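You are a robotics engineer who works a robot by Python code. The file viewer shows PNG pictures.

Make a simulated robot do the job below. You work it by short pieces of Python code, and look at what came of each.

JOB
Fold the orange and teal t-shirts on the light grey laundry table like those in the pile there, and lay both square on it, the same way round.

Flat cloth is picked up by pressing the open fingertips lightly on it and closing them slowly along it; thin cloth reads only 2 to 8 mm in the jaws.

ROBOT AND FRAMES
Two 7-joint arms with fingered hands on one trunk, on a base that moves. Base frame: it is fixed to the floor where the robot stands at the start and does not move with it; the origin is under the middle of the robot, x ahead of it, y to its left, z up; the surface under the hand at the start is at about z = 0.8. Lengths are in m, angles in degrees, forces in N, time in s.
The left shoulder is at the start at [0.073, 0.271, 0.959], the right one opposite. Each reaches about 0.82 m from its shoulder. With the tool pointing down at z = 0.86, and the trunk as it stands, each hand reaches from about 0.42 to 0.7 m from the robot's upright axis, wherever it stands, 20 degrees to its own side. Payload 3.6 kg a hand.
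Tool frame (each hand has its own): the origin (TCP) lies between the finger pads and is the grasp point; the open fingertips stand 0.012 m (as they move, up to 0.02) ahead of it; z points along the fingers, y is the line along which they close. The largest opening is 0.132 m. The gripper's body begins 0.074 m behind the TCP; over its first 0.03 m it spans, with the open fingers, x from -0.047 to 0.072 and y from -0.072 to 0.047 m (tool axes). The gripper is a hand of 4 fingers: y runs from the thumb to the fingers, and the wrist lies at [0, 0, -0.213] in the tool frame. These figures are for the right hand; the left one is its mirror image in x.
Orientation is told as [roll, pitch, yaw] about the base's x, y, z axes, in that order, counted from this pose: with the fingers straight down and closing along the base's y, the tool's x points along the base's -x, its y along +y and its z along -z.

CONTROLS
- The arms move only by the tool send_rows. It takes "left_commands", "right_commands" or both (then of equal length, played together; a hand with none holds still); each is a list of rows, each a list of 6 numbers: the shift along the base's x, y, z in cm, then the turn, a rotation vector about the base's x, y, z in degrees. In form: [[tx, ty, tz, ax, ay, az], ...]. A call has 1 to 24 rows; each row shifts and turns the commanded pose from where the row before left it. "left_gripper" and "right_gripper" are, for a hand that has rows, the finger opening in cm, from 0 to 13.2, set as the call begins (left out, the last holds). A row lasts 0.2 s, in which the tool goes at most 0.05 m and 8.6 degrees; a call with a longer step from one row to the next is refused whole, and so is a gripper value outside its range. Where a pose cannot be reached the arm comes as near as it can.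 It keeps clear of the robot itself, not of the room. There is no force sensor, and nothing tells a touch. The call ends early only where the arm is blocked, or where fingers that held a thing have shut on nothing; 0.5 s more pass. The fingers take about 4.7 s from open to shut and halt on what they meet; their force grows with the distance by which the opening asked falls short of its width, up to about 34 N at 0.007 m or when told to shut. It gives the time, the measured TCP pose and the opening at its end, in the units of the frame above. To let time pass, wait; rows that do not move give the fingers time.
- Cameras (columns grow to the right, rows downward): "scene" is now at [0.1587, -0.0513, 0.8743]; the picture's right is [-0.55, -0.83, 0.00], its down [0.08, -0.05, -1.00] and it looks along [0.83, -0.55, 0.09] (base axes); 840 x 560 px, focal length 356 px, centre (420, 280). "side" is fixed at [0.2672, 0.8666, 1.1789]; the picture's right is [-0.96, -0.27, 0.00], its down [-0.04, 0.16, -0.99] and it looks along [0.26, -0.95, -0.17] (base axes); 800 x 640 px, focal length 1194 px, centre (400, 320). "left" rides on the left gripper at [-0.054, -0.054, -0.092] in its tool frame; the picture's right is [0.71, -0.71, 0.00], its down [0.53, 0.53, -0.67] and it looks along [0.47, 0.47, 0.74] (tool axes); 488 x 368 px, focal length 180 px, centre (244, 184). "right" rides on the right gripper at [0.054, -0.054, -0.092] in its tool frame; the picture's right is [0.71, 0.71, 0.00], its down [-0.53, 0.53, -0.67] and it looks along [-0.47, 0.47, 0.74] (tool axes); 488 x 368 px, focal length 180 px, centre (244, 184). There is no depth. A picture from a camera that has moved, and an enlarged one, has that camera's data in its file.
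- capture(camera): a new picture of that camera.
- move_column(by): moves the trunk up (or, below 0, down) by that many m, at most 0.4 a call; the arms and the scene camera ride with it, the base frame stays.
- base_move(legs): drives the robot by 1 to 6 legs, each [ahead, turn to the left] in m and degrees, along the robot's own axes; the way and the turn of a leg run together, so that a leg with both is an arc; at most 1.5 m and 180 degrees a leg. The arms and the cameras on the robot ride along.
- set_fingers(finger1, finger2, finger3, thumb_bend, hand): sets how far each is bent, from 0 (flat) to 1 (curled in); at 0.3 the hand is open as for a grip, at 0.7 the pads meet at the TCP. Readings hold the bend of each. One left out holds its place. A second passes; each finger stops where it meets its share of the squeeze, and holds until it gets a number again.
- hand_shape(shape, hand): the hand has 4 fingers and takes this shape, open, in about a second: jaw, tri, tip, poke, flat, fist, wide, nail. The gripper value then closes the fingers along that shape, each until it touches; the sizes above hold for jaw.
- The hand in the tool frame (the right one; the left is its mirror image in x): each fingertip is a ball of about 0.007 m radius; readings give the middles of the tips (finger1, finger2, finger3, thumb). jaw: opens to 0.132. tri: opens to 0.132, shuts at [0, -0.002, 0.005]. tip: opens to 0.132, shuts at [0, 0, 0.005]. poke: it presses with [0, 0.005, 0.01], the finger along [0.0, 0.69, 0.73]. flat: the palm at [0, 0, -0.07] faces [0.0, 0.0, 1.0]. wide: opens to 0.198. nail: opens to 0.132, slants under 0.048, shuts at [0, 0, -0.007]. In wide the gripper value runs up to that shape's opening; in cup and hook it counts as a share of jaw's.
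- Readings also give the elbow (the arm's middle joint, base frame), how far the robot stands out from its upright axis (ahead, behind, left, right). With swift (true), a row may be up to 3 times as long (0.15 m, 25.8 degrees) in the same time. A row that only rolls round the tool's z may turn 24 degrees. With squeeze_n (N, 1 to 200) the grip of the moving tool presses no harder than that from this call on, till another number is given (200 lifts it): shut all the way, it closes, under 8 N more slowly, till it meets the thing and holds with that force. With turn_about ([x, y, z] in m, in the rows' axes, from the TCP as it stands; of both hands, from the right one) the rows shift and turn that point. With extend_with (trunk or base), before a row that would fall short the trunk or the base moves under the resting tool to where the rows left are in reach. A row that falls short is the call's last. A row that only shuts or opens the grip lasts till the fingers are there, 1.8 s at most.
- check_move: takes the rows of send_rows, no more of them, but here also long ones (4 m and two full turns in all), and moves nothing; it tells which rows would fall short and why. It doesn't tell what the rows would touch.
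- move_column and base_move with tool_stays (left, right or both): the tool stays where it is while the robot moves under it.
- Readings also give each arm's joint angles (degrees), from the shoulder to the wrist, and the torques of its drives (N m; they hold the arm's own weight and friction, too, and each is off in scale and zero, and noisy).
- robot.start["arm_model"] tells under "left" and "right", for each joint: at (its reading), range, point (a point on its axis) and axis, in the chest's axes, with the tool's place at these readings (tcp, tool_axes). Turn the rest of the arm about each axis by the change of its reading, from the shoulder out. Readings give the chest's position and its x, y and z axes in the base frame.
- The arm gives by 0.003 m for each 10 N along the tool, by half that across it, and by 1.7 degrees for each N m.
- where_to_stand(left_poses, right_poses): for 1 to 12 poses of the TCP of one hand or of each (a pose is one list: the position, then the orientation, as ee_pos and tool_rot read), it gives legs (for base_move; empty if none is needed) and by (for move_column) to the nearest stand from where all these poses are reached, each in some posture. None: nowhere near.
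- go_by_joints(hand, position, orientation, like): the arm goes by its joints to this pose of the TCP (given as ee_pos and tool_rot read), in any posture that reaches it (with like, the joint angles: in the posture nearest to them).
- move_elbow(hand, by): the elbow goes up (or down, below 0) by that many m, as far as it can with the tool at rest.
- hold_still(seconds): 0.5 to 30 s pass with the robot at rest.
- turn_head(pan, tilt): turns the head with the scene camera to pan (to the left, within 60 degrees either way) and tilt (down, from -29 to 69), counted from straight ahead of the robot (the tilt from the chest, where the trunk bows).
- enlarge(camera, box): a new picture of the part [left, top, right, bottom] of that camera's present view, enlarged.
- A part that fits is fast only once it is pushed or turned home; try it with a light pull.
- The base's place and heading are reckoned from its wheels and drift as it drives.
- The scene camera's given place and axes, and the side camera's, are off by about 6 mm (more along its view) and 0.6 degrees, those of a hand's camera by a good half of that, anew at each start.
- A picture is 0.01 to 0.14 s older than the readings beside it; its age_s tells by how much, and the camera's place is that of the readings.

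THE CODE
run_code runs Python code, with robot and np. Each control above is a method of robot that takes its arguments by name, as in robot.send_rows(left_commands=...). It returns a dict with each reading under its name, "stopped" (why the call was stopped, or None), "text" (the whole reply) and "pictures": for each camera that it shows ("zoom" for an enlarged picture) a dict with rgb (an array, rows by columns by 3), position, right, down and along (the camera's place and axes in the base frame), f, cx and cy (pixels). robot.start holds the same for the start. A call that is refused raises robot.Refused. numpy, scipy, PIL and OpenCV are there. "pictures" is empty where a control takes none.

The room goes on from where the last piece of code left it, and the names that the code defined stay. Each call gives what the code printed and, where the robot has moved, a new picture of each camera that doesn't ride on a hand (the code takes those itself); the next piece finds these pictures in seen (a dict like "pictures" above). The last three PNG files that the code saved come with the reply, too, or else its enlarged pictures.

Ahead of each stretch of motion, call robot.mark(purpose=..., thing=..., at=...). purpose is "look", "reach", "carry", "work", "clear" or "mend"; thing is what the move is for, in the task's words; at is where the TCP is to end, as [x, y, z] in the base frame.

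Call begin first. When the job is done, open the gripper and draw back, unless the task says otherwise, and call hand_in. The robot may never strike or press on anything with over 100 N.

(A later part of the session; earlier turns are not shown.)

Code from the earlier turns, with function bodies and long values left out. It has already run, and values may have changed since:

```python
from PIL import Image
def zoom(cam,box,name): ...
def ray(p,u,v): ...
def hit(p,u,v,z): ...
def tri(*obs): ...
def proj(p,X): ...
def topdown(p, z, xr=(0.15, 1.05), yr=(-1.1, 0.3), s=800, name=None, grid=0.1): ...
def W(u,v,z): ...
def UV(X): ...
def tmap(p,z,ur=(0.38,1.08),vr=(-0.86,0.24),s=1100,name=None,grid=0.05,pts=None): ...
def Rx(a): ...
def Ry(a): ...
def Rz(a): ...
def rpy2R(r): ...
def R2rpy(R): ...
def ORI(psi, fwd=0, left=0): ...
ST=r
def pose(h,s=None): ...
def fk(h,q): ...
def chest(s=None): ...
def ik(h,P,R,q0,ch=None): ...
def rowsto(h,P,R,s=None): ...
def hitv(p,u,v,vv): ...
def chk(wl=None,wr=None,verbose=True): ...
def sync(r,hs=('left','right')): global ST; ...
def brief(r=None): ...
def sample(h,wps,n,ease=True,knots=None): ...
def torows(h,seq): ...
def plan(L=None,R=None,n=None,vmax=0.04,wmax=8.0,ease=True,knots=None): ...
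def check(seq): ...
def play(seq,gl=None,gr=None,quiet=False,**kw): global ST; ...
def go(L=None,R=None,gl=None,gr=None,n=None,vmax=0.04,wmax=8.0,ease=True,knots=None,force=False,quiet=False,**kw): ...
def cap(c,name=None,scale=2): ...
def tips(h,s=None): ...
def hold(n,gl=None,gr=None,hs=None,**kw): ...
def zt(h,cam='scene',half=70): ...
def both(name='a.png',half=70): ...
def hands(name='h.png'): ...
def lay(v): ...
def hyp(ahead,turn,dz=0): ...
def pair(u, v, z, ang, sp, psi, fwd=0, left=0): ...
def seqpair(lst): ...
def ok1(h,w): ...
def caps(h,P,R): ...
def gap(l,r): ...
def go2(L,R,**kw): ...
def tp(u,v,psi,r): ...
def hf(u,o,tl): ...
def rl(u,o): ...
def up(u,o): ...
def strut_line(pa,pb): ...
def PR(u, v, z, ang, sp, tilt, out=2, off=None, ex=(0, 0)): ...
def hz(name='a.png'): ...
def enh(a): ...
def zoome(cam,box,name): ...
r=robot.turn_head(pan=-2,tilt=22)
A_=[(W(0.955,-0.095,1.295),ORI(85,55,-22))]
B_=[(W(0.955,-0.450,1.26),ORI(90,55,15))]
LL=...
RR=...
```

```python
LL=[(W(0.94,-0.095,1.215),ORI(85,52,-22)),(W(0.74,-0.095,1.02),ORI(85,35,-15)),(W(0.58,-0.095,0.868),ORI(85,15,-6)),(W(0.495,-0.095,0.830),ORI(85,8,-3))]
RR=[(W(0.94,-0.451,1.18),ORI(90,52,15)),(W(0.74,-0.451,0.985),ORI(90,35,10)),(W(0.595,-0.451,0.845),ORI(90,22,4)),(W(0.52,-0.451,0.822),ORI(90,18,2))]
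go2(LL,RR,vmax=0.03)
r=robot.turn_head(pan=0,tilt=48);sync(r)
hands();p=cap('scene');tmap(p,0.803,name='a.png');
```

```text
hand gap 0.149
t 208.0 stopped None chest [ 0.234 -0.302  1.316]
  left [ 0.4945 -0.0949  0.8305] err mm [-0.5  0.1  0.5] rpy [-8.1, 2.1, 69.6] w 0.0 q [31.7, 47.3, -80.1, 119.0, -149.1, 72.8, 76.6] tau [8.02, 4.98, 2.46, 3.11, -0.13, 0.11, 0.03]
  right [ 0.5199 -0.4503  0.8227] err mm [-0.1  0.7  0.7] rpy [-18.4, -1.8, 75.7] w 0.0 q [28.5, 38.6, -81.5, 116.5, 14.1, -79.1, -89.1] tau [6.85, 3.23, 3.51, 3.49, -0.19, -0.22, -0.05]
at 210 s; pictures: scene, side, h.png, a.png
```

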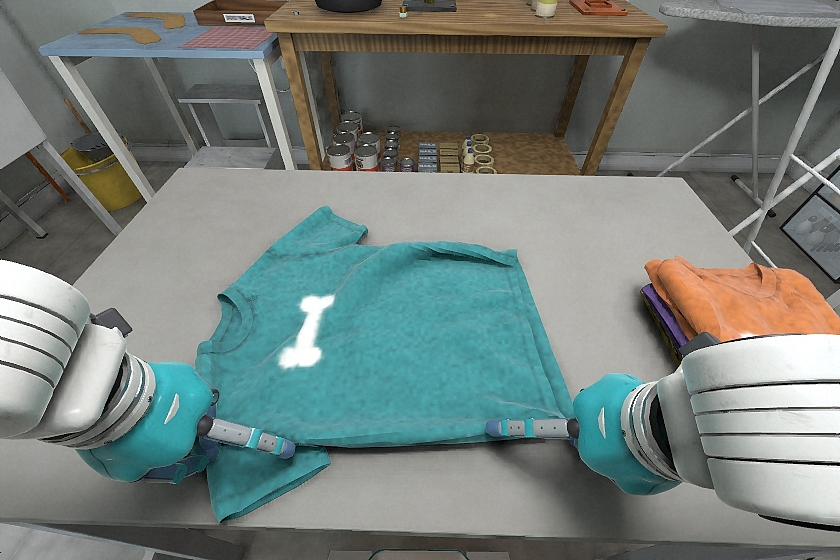

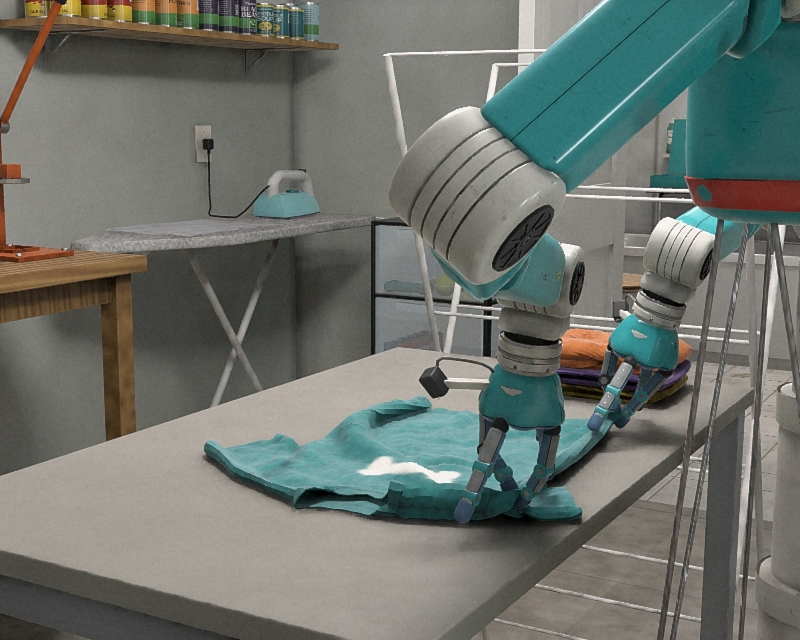

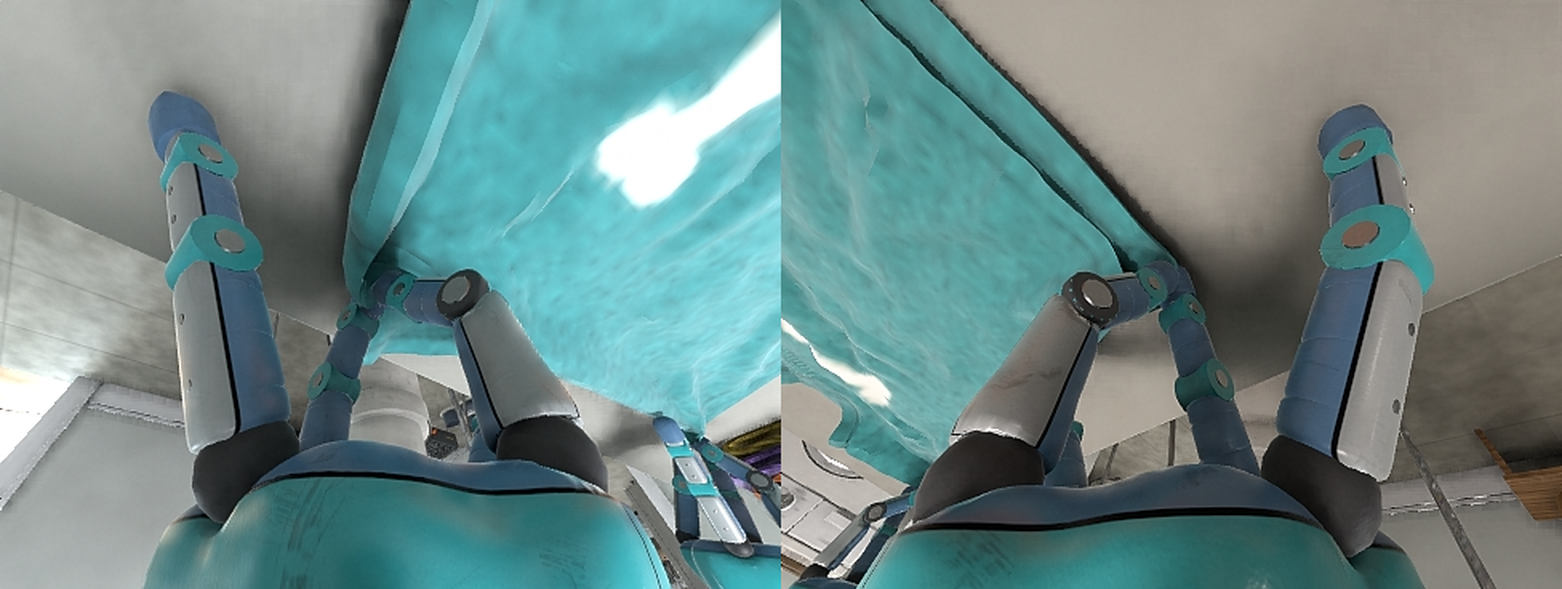

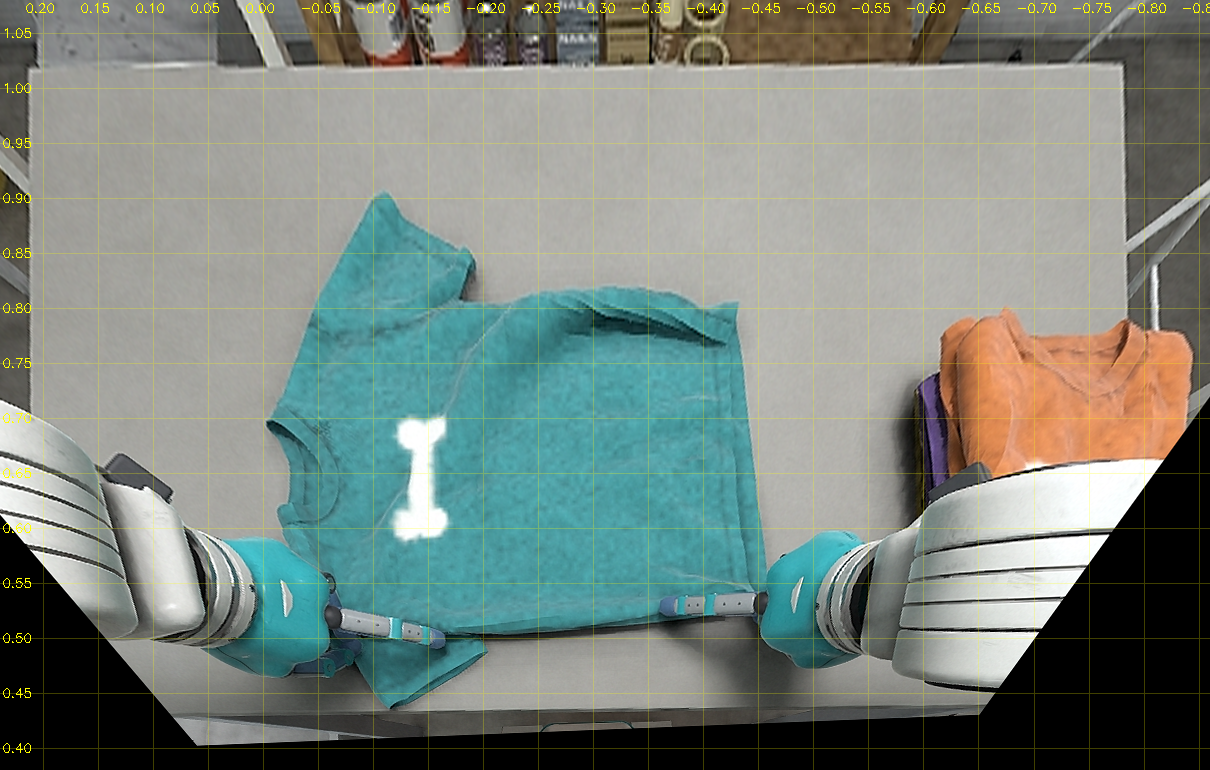

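```python
robot.mark(purpose="clear",thing="teal t-shirt",at=W(0.66,-0.46,0.96).tolist())
go([(W(0.490,-0.085,0.826),ORI(85,6,-3))],[(W(0.510,-0.455,0.821),ORI(90,14,2))],gl=3.2,gr=3.2,n=6,quiet=True)
go([(W(0.488,-0.055,0.835),ORI(85,5,-3)),(W(0.51,-0.03,0.89),ORI(88,3)),(W(0.66,0.0,0.98),ORI(90))],[(W(0.503,-0.475,0.832),ORI(90,12,2)),(W(0.52,-0.48,0.89),ORI(90,8)),(W(0.66,-0.49,0.98),ORI(90))],gl=4.6,gr=4.6,vmax=0.03)
p=cap('scene');T3=p;a=tmap(p,0.803,ur=(0.42,0.94),vr=(-0.52,0.06),s=2000);Image.fromarray(enh(a)).save('a.png');zoome('side',[190,370,630,540],'b.png');hands();
```

```text
t 214.3 stopped None chest [ 0.234 -0.302  1.316]
  left [ 0.6606 -0.      0.9801] err mm [ 0.6 -0.   0.1] rpy [-0.1, 0.0, 75.2] w 0.0451 q [55.1, 58.6, -66.5, 102.5, -105.3, 80.1, 52.3] tau [12.81, 6.1, 5.29, 1.17, -0.11, -0.01, 0.07]
  right [ 0.6605 -0.4895  0.9796] err mm [ 0.5  0.5 -0.4] rpy [0.2, -0.1, 74.9] w 0.0456 q [52.9, 46.6, -61.5, 105.0, 68.1, -89.1, -113.1] tau [12.23, 4.31, 5.67, 2.17, -0.07, 0.01, 0.01]
at 214 s; pictures: scene, side, a.png, b.png, h.png
```

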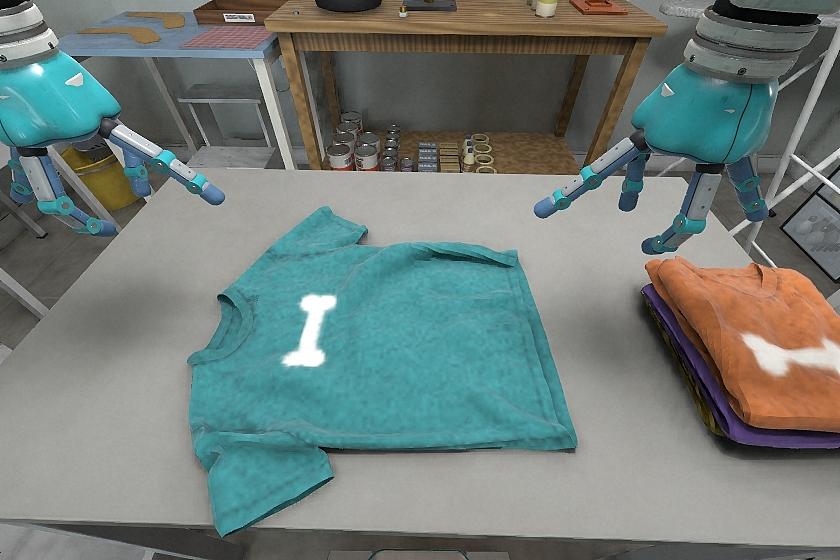

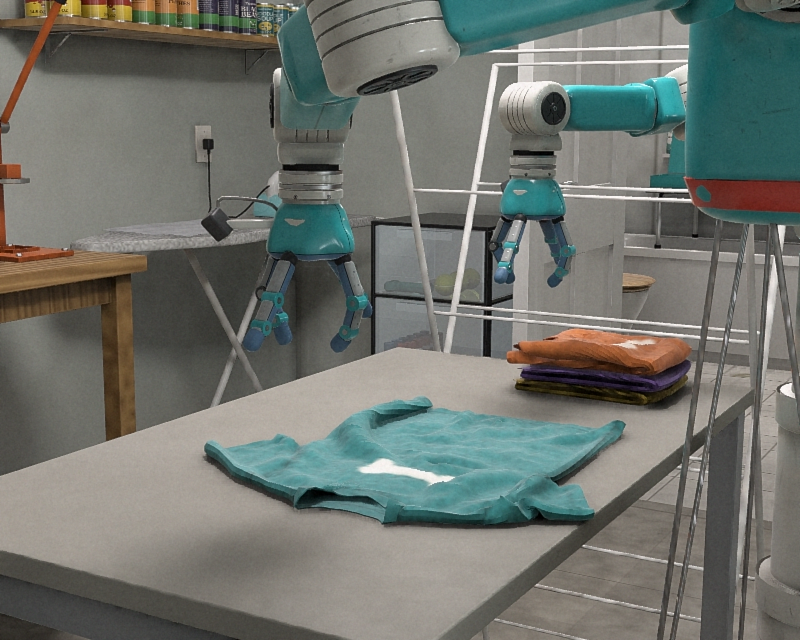

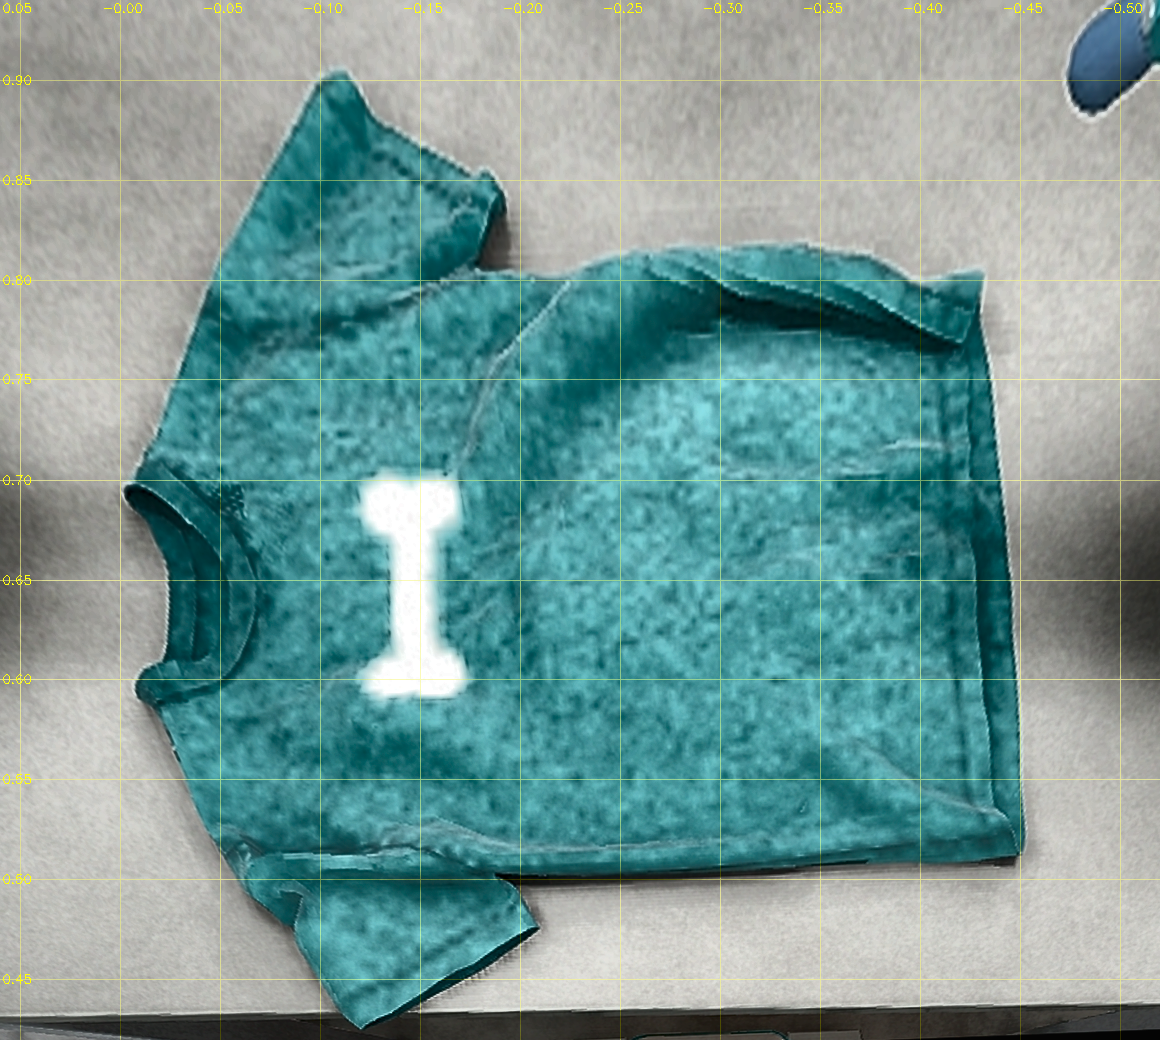

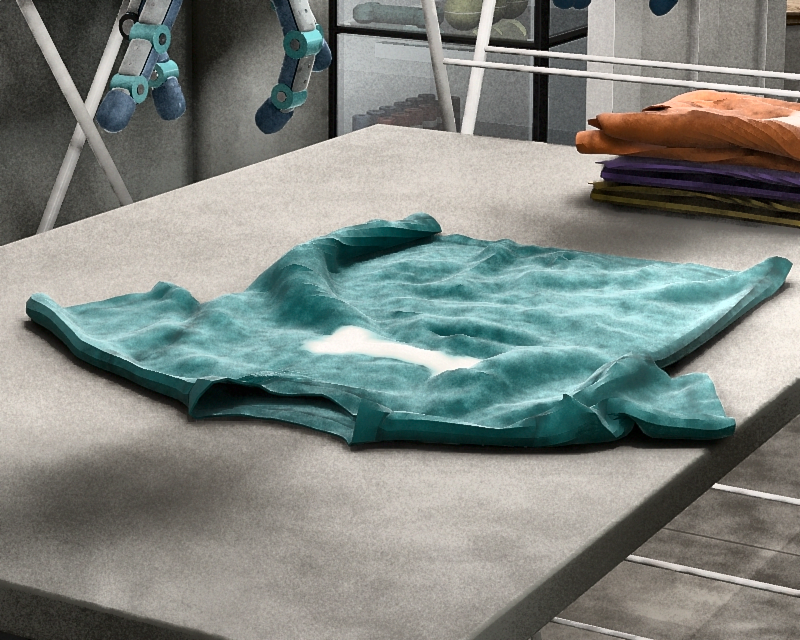

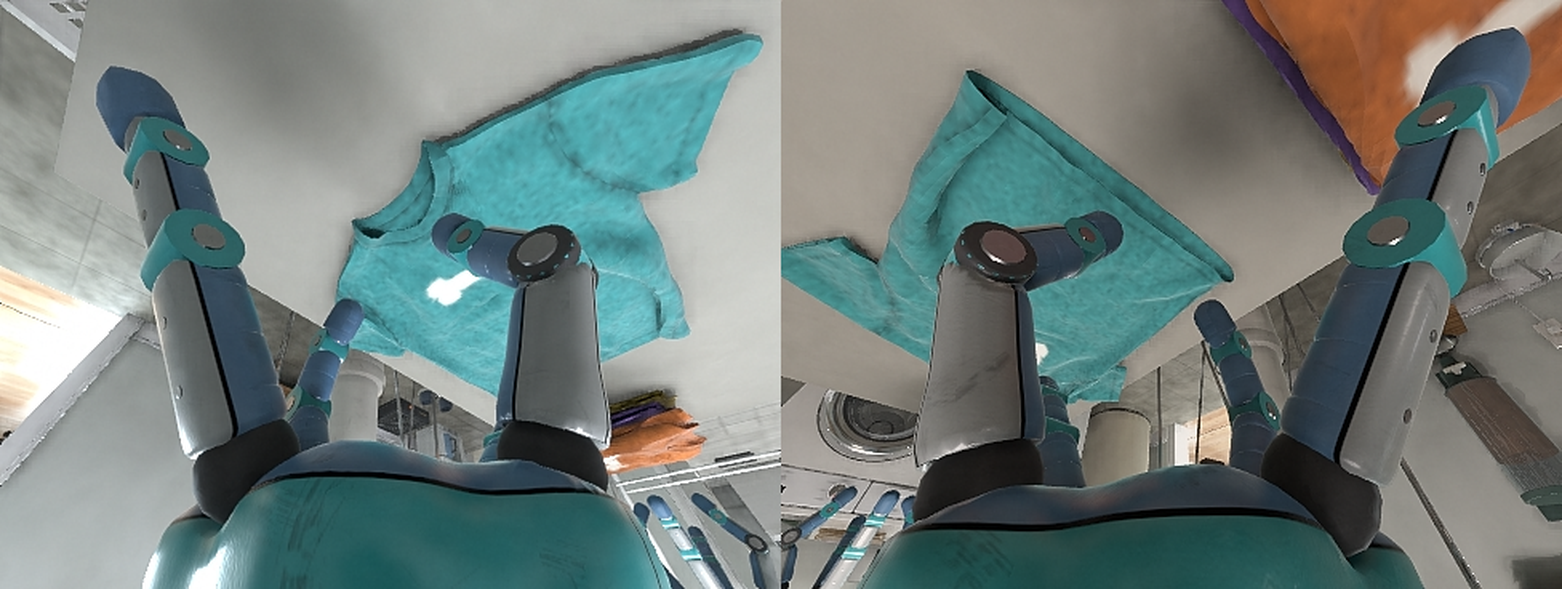

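```python
robot.mark(purpose="reach",thing="teal t-shirt",at=W(0.74,-0.392,0.81).tolist())
go([(W(0.722,-0.045,0.88),ORI(90)),(W(0.728,-0.051,0.8105),ORI(90))],[(W(0.73,-0.41,0.88),ORI(90)),(W(0.737,-0.390,0.8095),ORI(90))],gl=4.8,gr=4.6,vmax=0.025)
both('b.png')
```

```text
t 216.9 stopped None chest [ 0.233 -0.302  1.316]
  left [ 0.7283 -0.0506  0.8148] err mm [0.3 0.4 4.3] rpy [-0.3, 0.0, 75.2] w 0.0483 q [52.2, 29.4, -72.8, 56.9, -111.9, 64.8, 36.9] tau [10.16, 3.18, 1.43, 1.31, 0.06, -0.35, 0.08]
  right [ 0.7363 -0.3897  0.8109] err mm [-0.7  0.3  1.4] rpy [0.2, -0.3, 75.1] w 0.0462 q [54.7, 10.6, -68.5, 43.7, 61.0, -68.0, -134.4] tau [11.52, 1.16, 2.79, 1.76, 0.05, 0.04, 0.02]
at 217 s; pictures: scene, side, b.png
```

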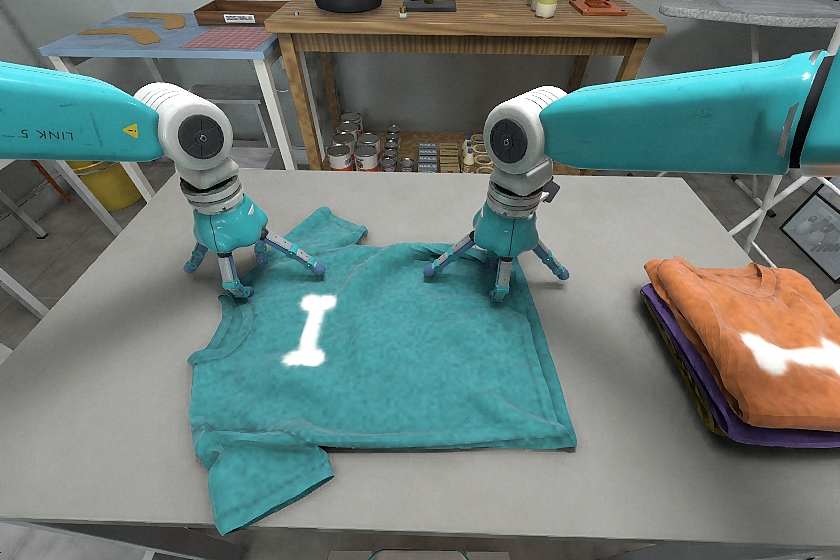

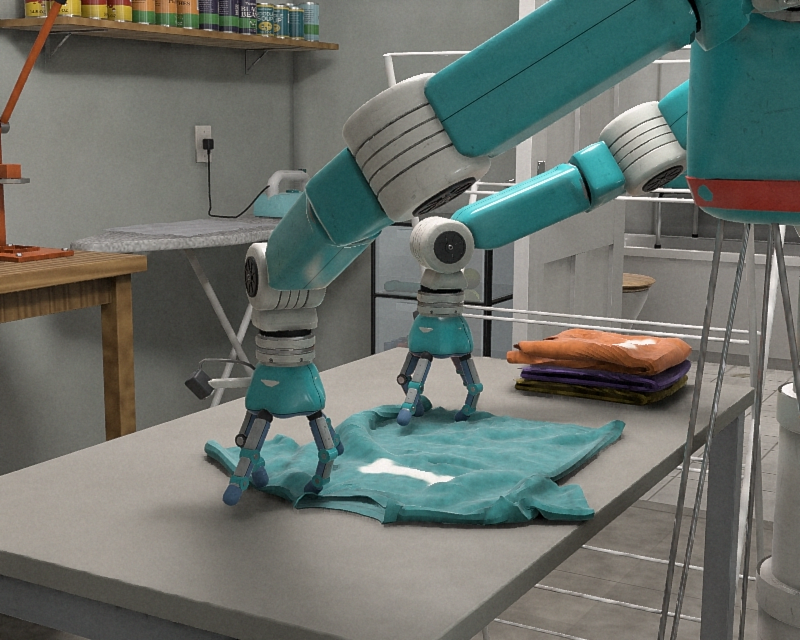

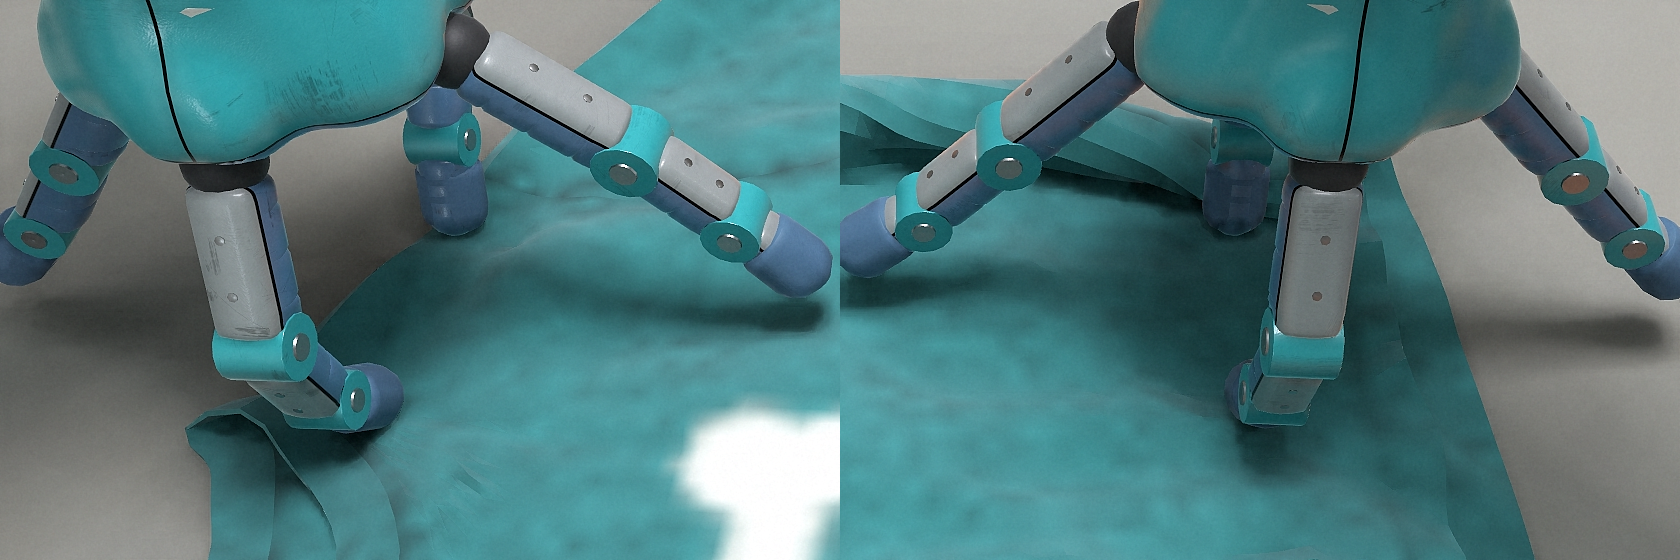

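```python
robot.mark(purpose="work",thing="teal t-shirt",at=W(0.738,-0.414,0.81).tolist())
go(R=[(W(0.738,-0.414,0.8088),ORI(90))],n=4)
p=cap('scene');a=tmap(p,0.803,ur=(0.42,0.94),vr=(-0.52,0.06),s=1500);Image.fromarray(enh(a)).save('a.png')
hold(9,0,0)
both('b.png');hz('c.png')
```

```text
t 218.2 stopped None chest [ 0.233 -0.302  1.316]
  left [ 0.7282 -0.0506  0.815 ] err mm [0.2 0.4 4.5] rpy [-0.3, 0.0, 75.2] w 0.0473 q [52.2, 29.4, -72.8, 57.0, -111.9, 64.8, 36.9] tau [10.11, 2.87, 0.83, 0.88, -0.12, -0.32, 0.07]
  right [ 0.7374 -0.4115  0.811 ] err mm [-0.6  2.5  2.2] rpy [0.2, -0.5, 75.2] w 0.0462 q [53.4, 14.5, -68.2, 47.7, 61.1, -68.3, -134.8] tau [11.29, 3.57, 2.61, 0.92, -0.41, -0.42, 0.0]
t 222.6 stopped None chest [ 0.234 -0.302  1.316]
  left [ 0.7289 -0.0525  0.8139] err mm [ 0.9 -1.5  3.4] rpy [-0.5, 0.3, 75.1] w 0.0047 q [52.1, 29.3, -72.7, 57.0, -111.9, 64.5, 36.9] tau [10.87, 4.92, 1.29, 0.19, -0.26, 0.37, 0.05]
  right [ 0.7377 -0.4127  0.8107] err mm [-0.3  1.3  1.9] rpy [0.3, -0.4, 75.1] w 0.0025 q [53.4, 14.6, -68.2, 47.7, 61.2, -68.4, -134.9] tau [11.6, 2.19, 2.9, 0.91, -0.18, -0.17, -0.01]
at 223 s; pictures: scene, side, a.png, b.png, c.png
```

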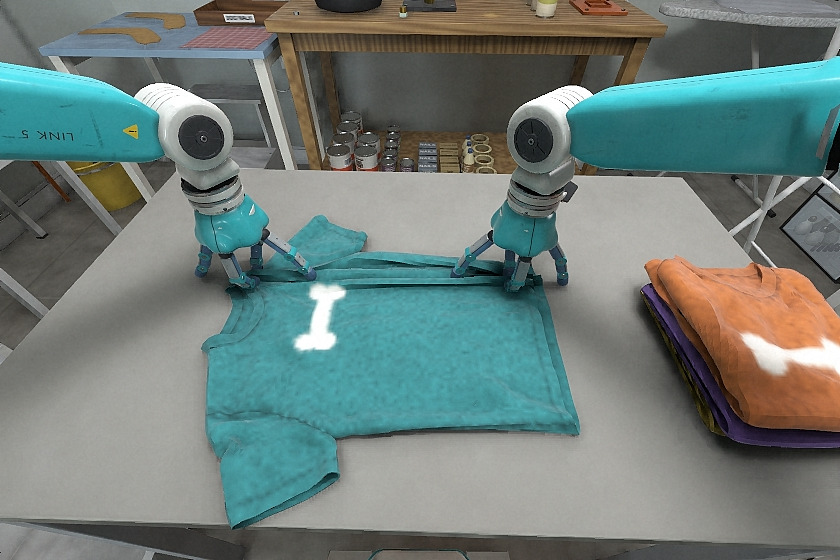

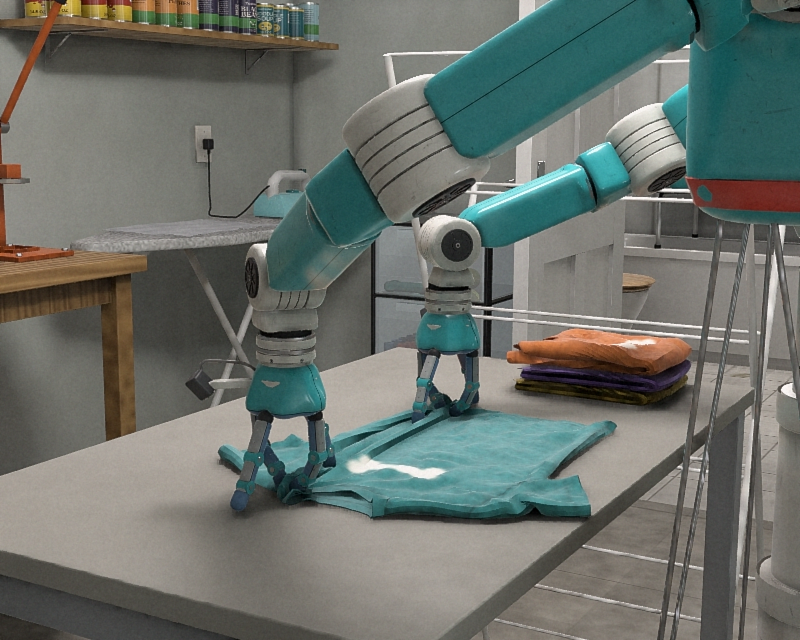

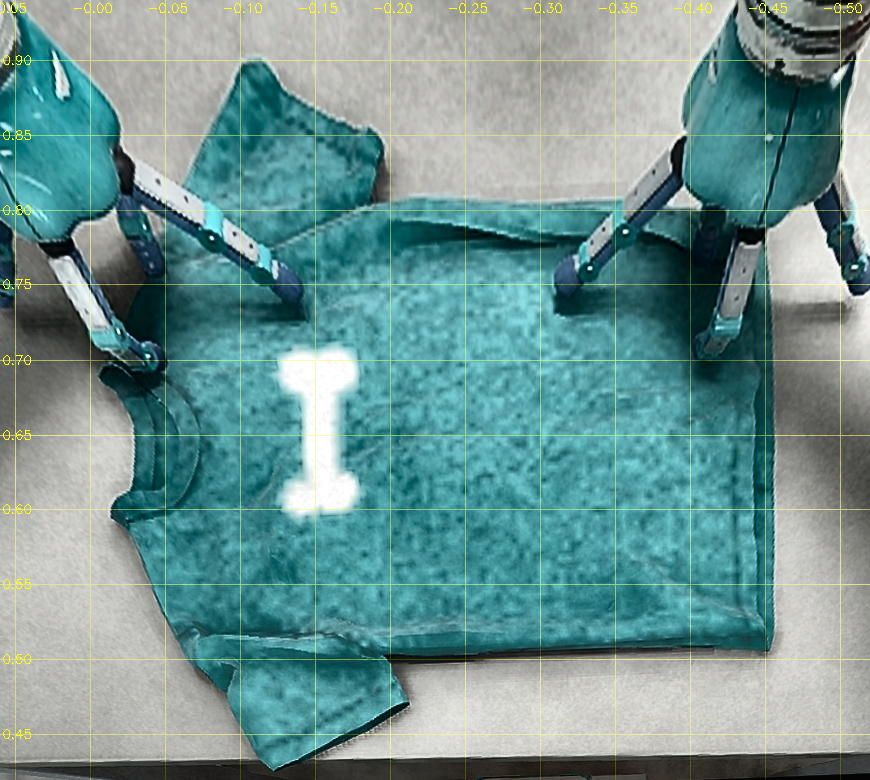

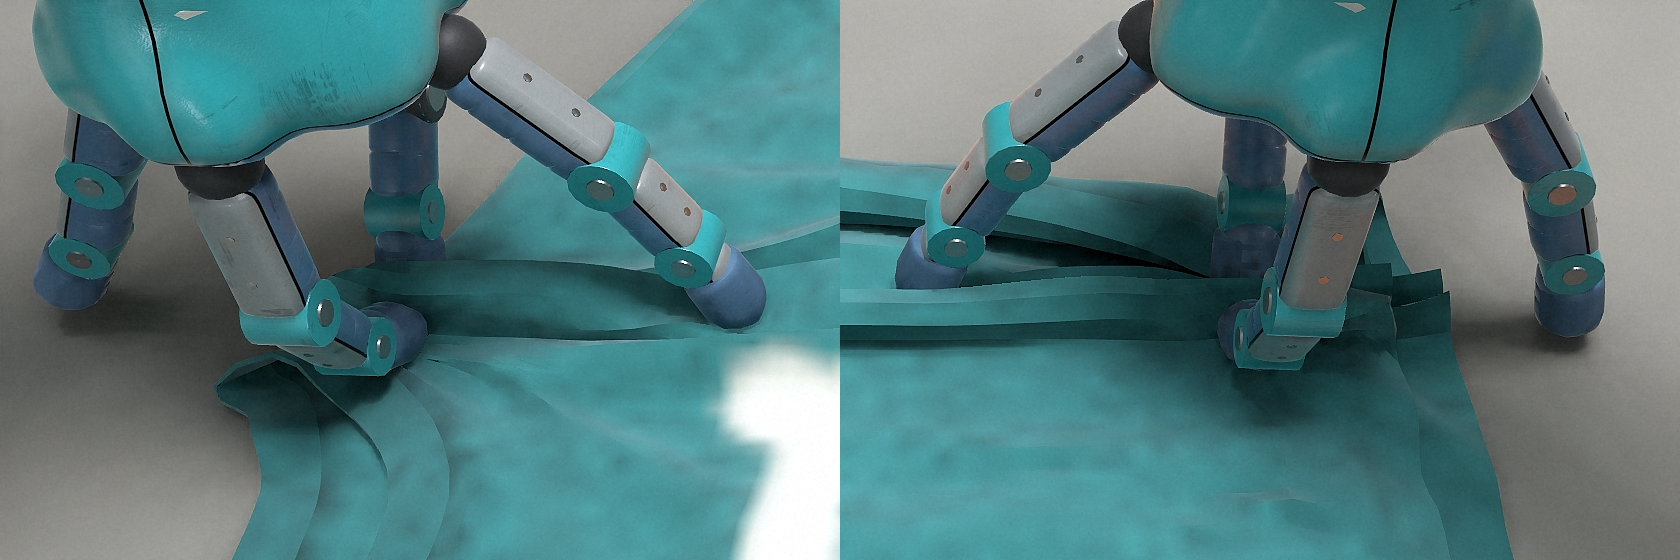

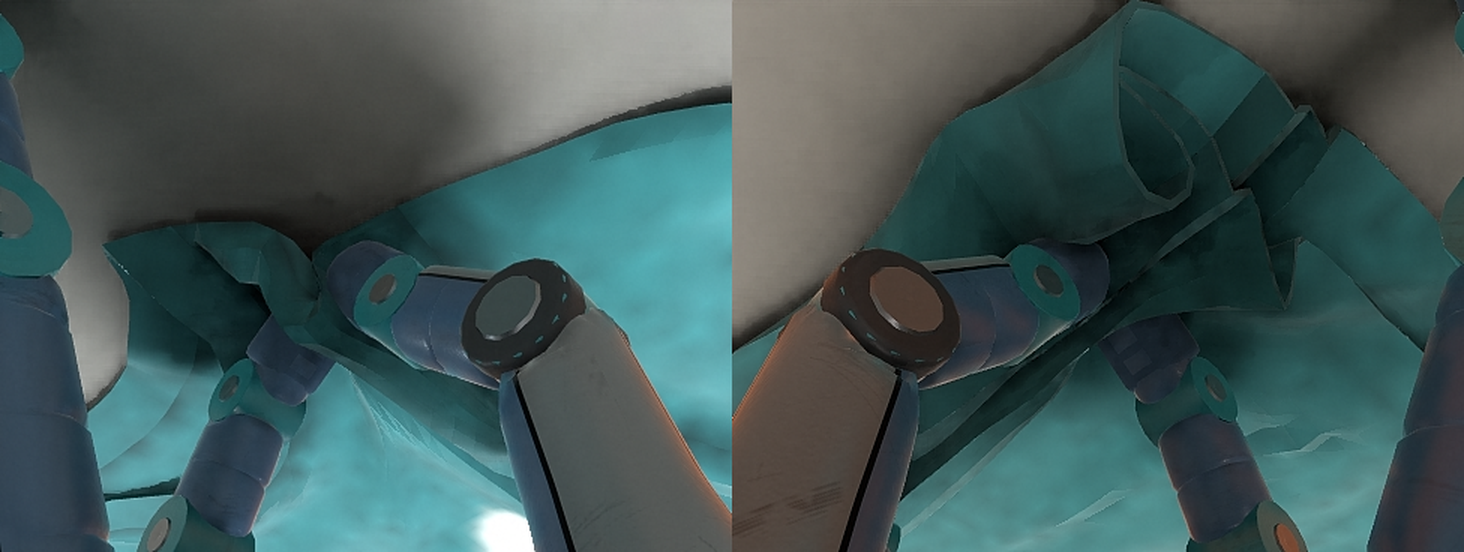

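```python
robot.mark(purpose="work",thing="teal t-shirt",at=W(0.87,-0.448,1.15).tolist())
go([(W(0.729,-0.052,0.87),ORI(90)),(W(0.76,-0.062,1.01),ORI(90,10)),(W(0.865,-0.086,1.15),ORI(90,24))],[(W(0.738,-0.413,0.87),ORI(90)),(W(0.765,-0.423,1.01),ORI(90,10)),(W(0.865,-0.448,1.15),ORI(90,24))],vmax=0.026)
hands();zoome('side',[130,60,490,440],'b.png');
```

```text
t 227.0 stopped None chest [ 0.235 -0.302  1.316]
  left [ 0.8657 -0.0864  1.1502] err mm [ 0.7 -0.4  0.2] rpy [-24.0, -0.1, 75.3] w 0.0047 q [79.0, 39.8, -62.4, 72.1, -112.5, 79.1, 45.6] tau [16.68, 5.8, 4.59, 0.42, -0.47, -0.08, 0.08]
  right [ 0.8657 -0.4477  1.1495] err mm [ 0.7  0.3 -0.5] rpy [-23.8, -0.3, 75.1] w 0.0026 q [75.9, 36.2, -56.1, 75.1, 60.8, -85.6, -128.0] tau [15.28, 5.32, 5.77, 1.22, -0.38, -0.02, 0.03]
at 229 s; pictures: scene, side, h.png, b.png
```

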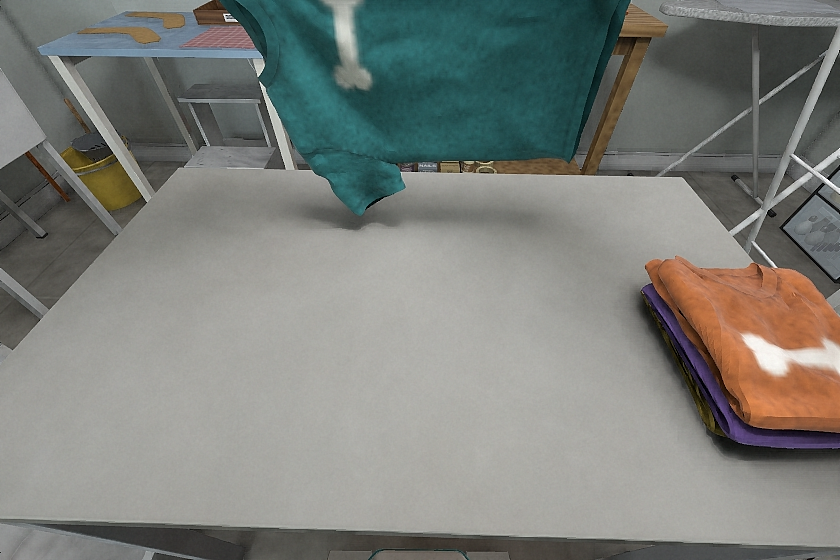

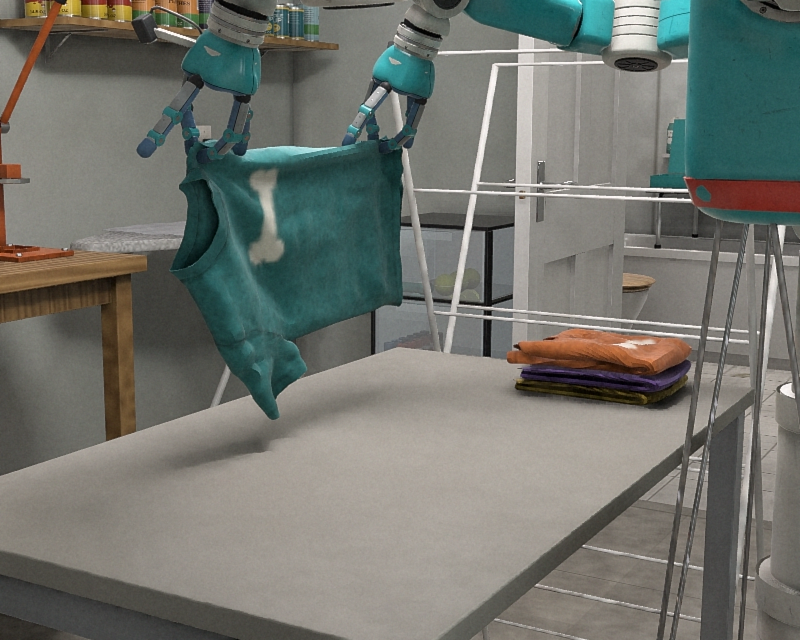

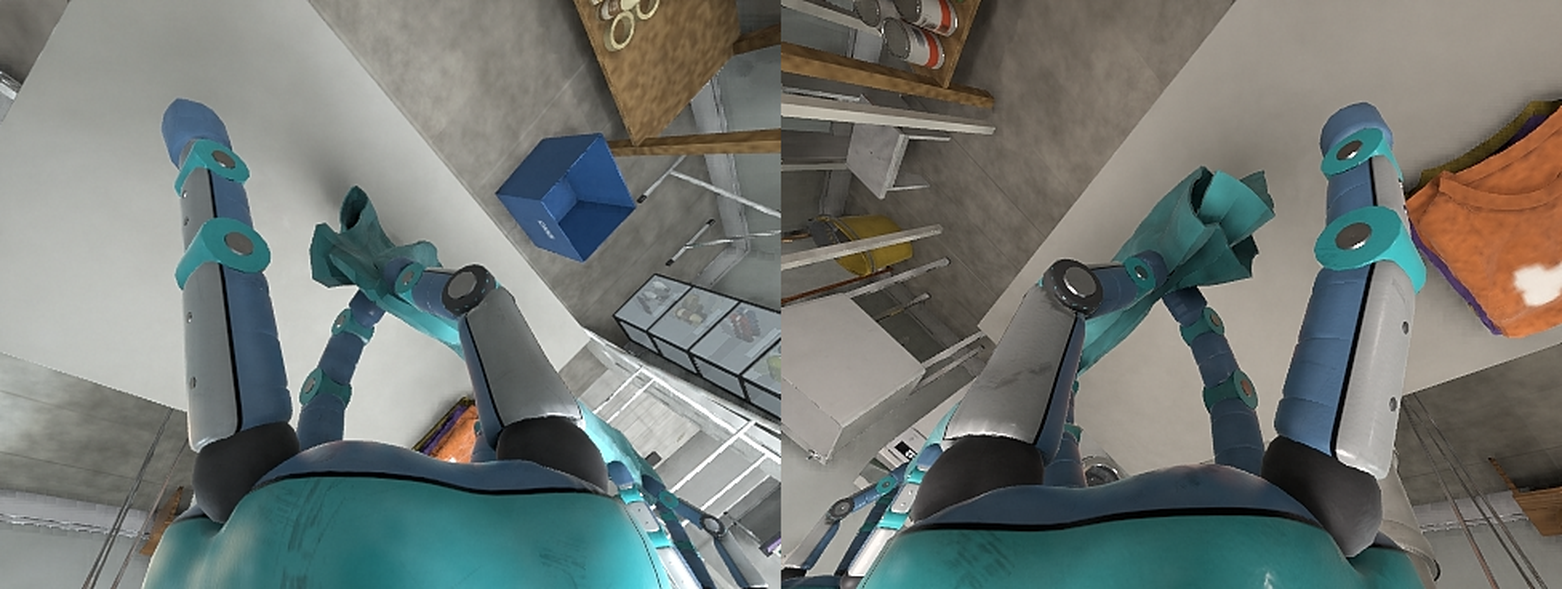

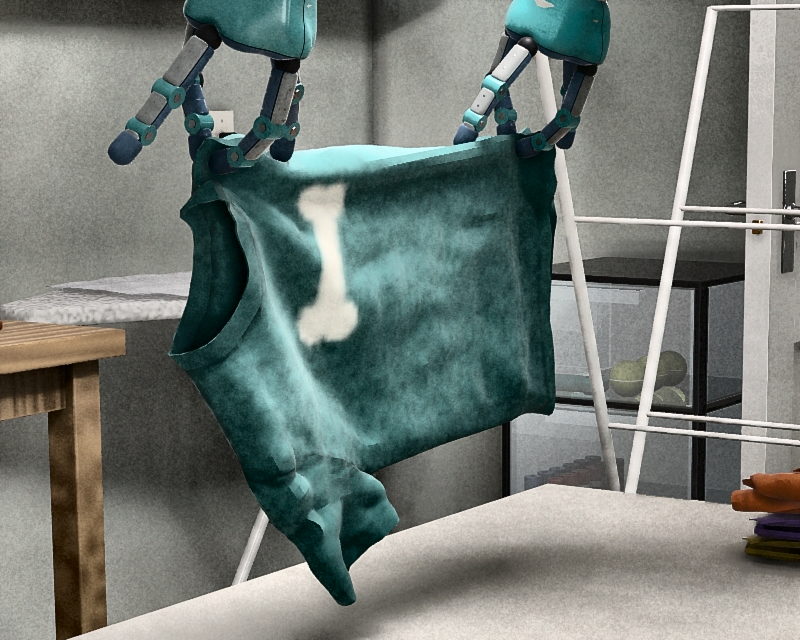

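```python
def lay(v): return [(W(0.86,v,1.120),ORI(90,24)),(W(0.82,v,1.092),ORI(90,24)),(W(0.69,v,0.965),ORI(90,23)),(W(0.58,v,0.852),ORI(90,21)),(W(0.532,v,0.824),ORI(90,20))]
robot.mark(purpose="work",thing="teal t-shirt",at=W(0.532,-0.448,0.824).tolist())
go(lay(-0.086),lay(-0.448),vmax=0.026)
hands();p=cap('scene');tmap(p,0.803,name='a.png');
```

```text
t 234.4 stopped None chest [ 0.234 -0.302  1.316]
  left [ 0.5315 -0.0862  0.8242] err mm [-0.5 -0.2  0.2] rpy [-20.1, 0.2, 75.2] w 0.0047 q [33.3, 46.5, -84.9, 116.8, -163.9, 71.7, 89.1] tau [8.31, 4.15, 2.55, 2.51, -0.26, 0.12, 0.03]
  right [ 0.5315 -0.4478  0.8239] err mm [-0.5  0.2 -0.1] rpy [-19.7, 0.0, 75.0] w 0.0026 q [32.5, 37.3, -84.5, 115.0, 14.9, -80.5, -85.9] tau [7.47, 3.07, 3.79, 3.23, -0.12, -0.21, 0.0]
at 235 s; pictures: scene, side, h.png, a.png
```

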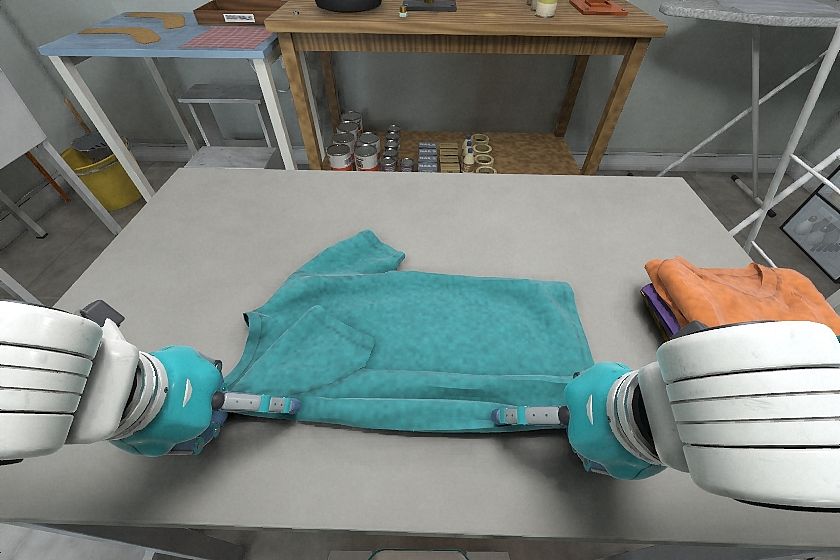

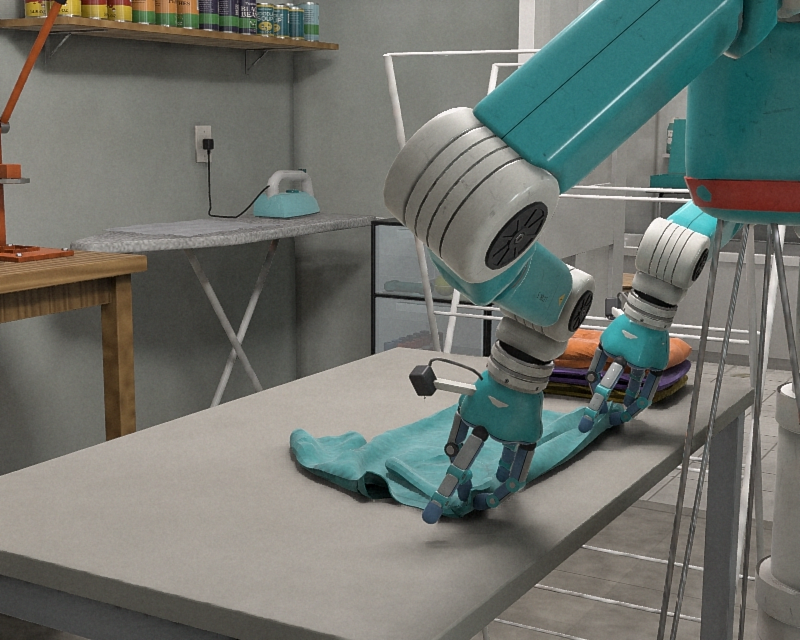

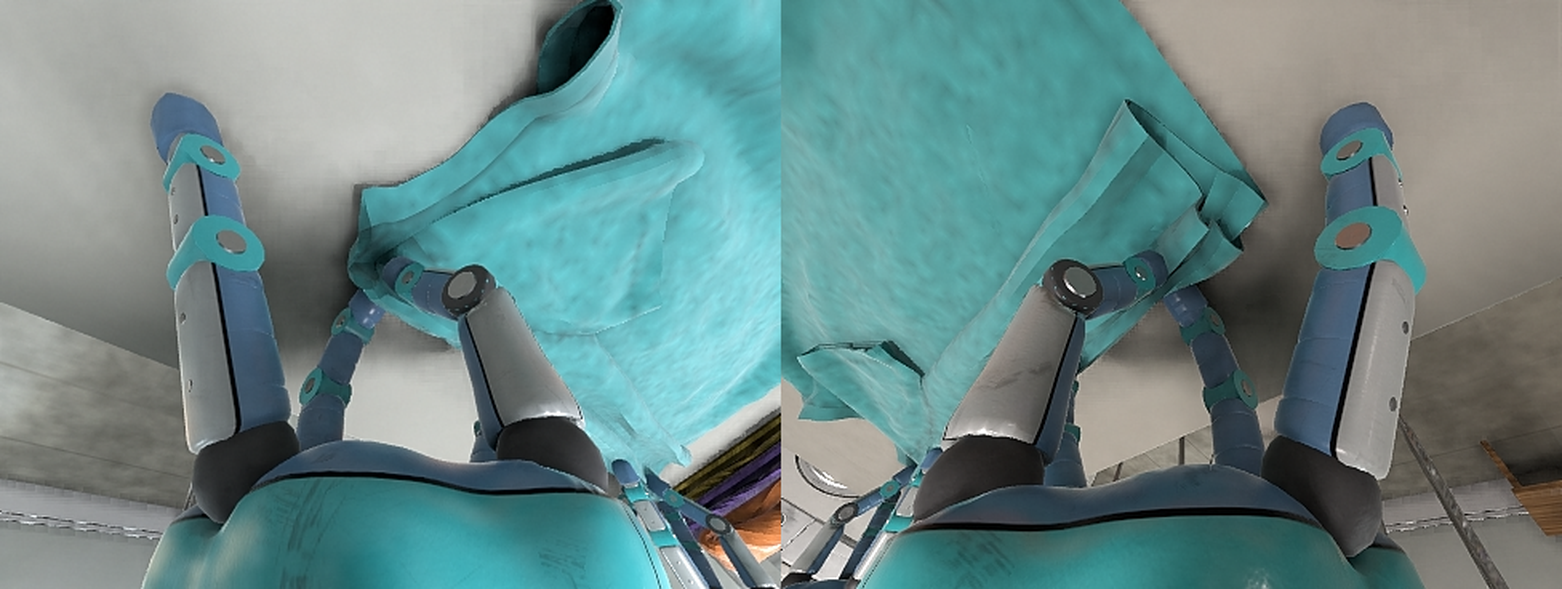

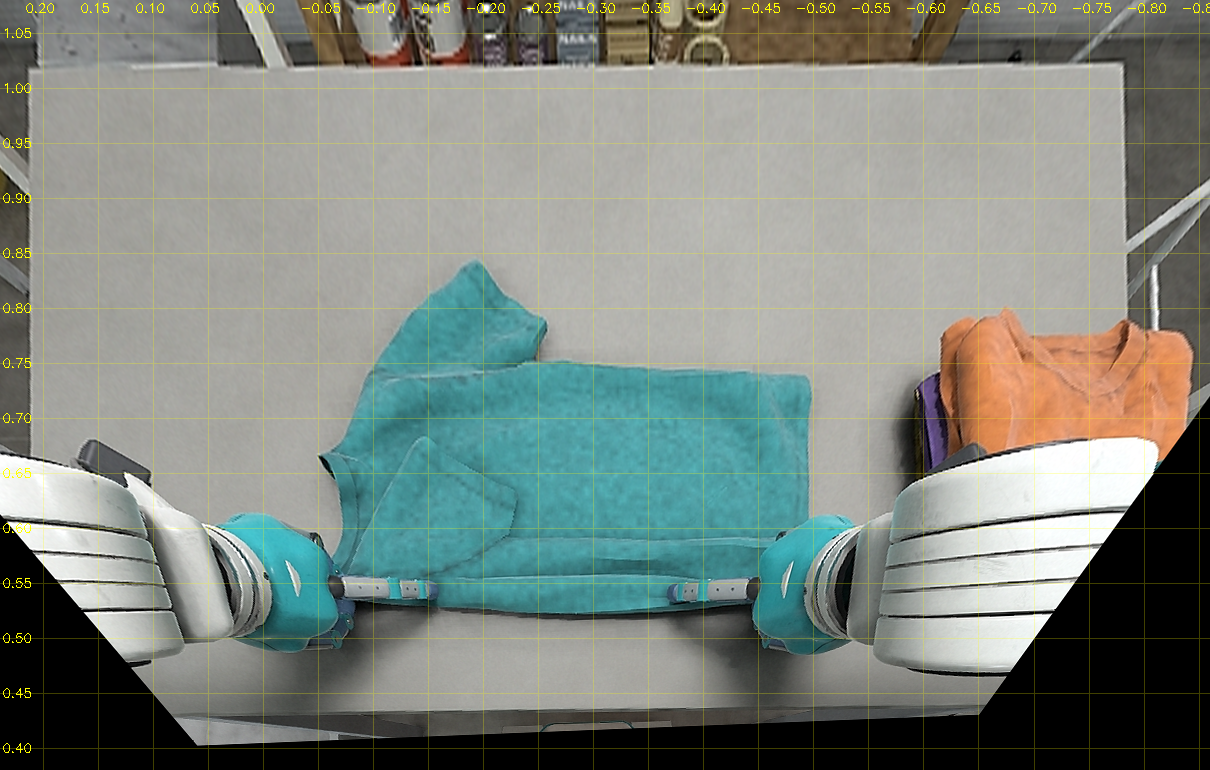

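```python
robot.mark(purpose="clear",thing="teal t-shirt",at=W(0.66,-0.47,0.95).tolist())
go([(W(0.514,-0.086,0.825),ORI(90,14)),(W(0.497,-0.086,0.826),ORI(90,9))],[(W(0.514,-0.448,0.824),ORI(90,14)),(W(0.497,-0.448,0.825),ORI(90,9))],gl=3.2,gr=3.2,n=8,quiet=True)
go([(W(0.492,-0.086,0.855),ORI(90,6)),(W(0.56,-0.08,0.92),ORI(90,4)),(W(0.69,-0.07,0.97),ORI(90))],[(W(0.492,-0.448,0.855),ORI(90,6)),(W(0.56,-0.46,0.92),ORI(90,4)),(W(0.68,-0.48,0.97),ORI(90))],gl=3.2,gr=3.0,vmax=0.03)
p=cap('scene');T4=p;a=tmap(p,0.803,ur=(0.46,0.90),vr=(-0.54,0.0),s=2200);Image.fromarray(enh(a)).save('a.png');zs=zoome('side',[270,370,650,540],'b.png');hl,hr=hands();
```

```text
t 239.7 stopped None chest [ 0.234 -0.302  1.316]
  left [ 0.6898 -0.0702  0.9708] err mm [-0.2 -0.2  0.8] rpy [-0.1, 0.2, 75.0] w 0.0332 q [59.6, 46.0, -68.7, 93.5, -107.0, 81.6, 55.8] tau [14.28, 4.82, 4.76, 1.21, -0.14, -0.02, 0.05]
  right [ 0.6799 -0.48    0.97  ] err mm [-0.1  0.   0. ] rpy [0.1, -0.1, 75.0] w 0.0299 q [54.8, 43.8, -63.4, 98.9, 68.2, -87.0, -115.5] tau [13.12, 3.66, 6.06, 1.49, 0.1, -0.11, 0.01]
at 240 s; pictures: scene, side, a.png, b.png, h.png
```

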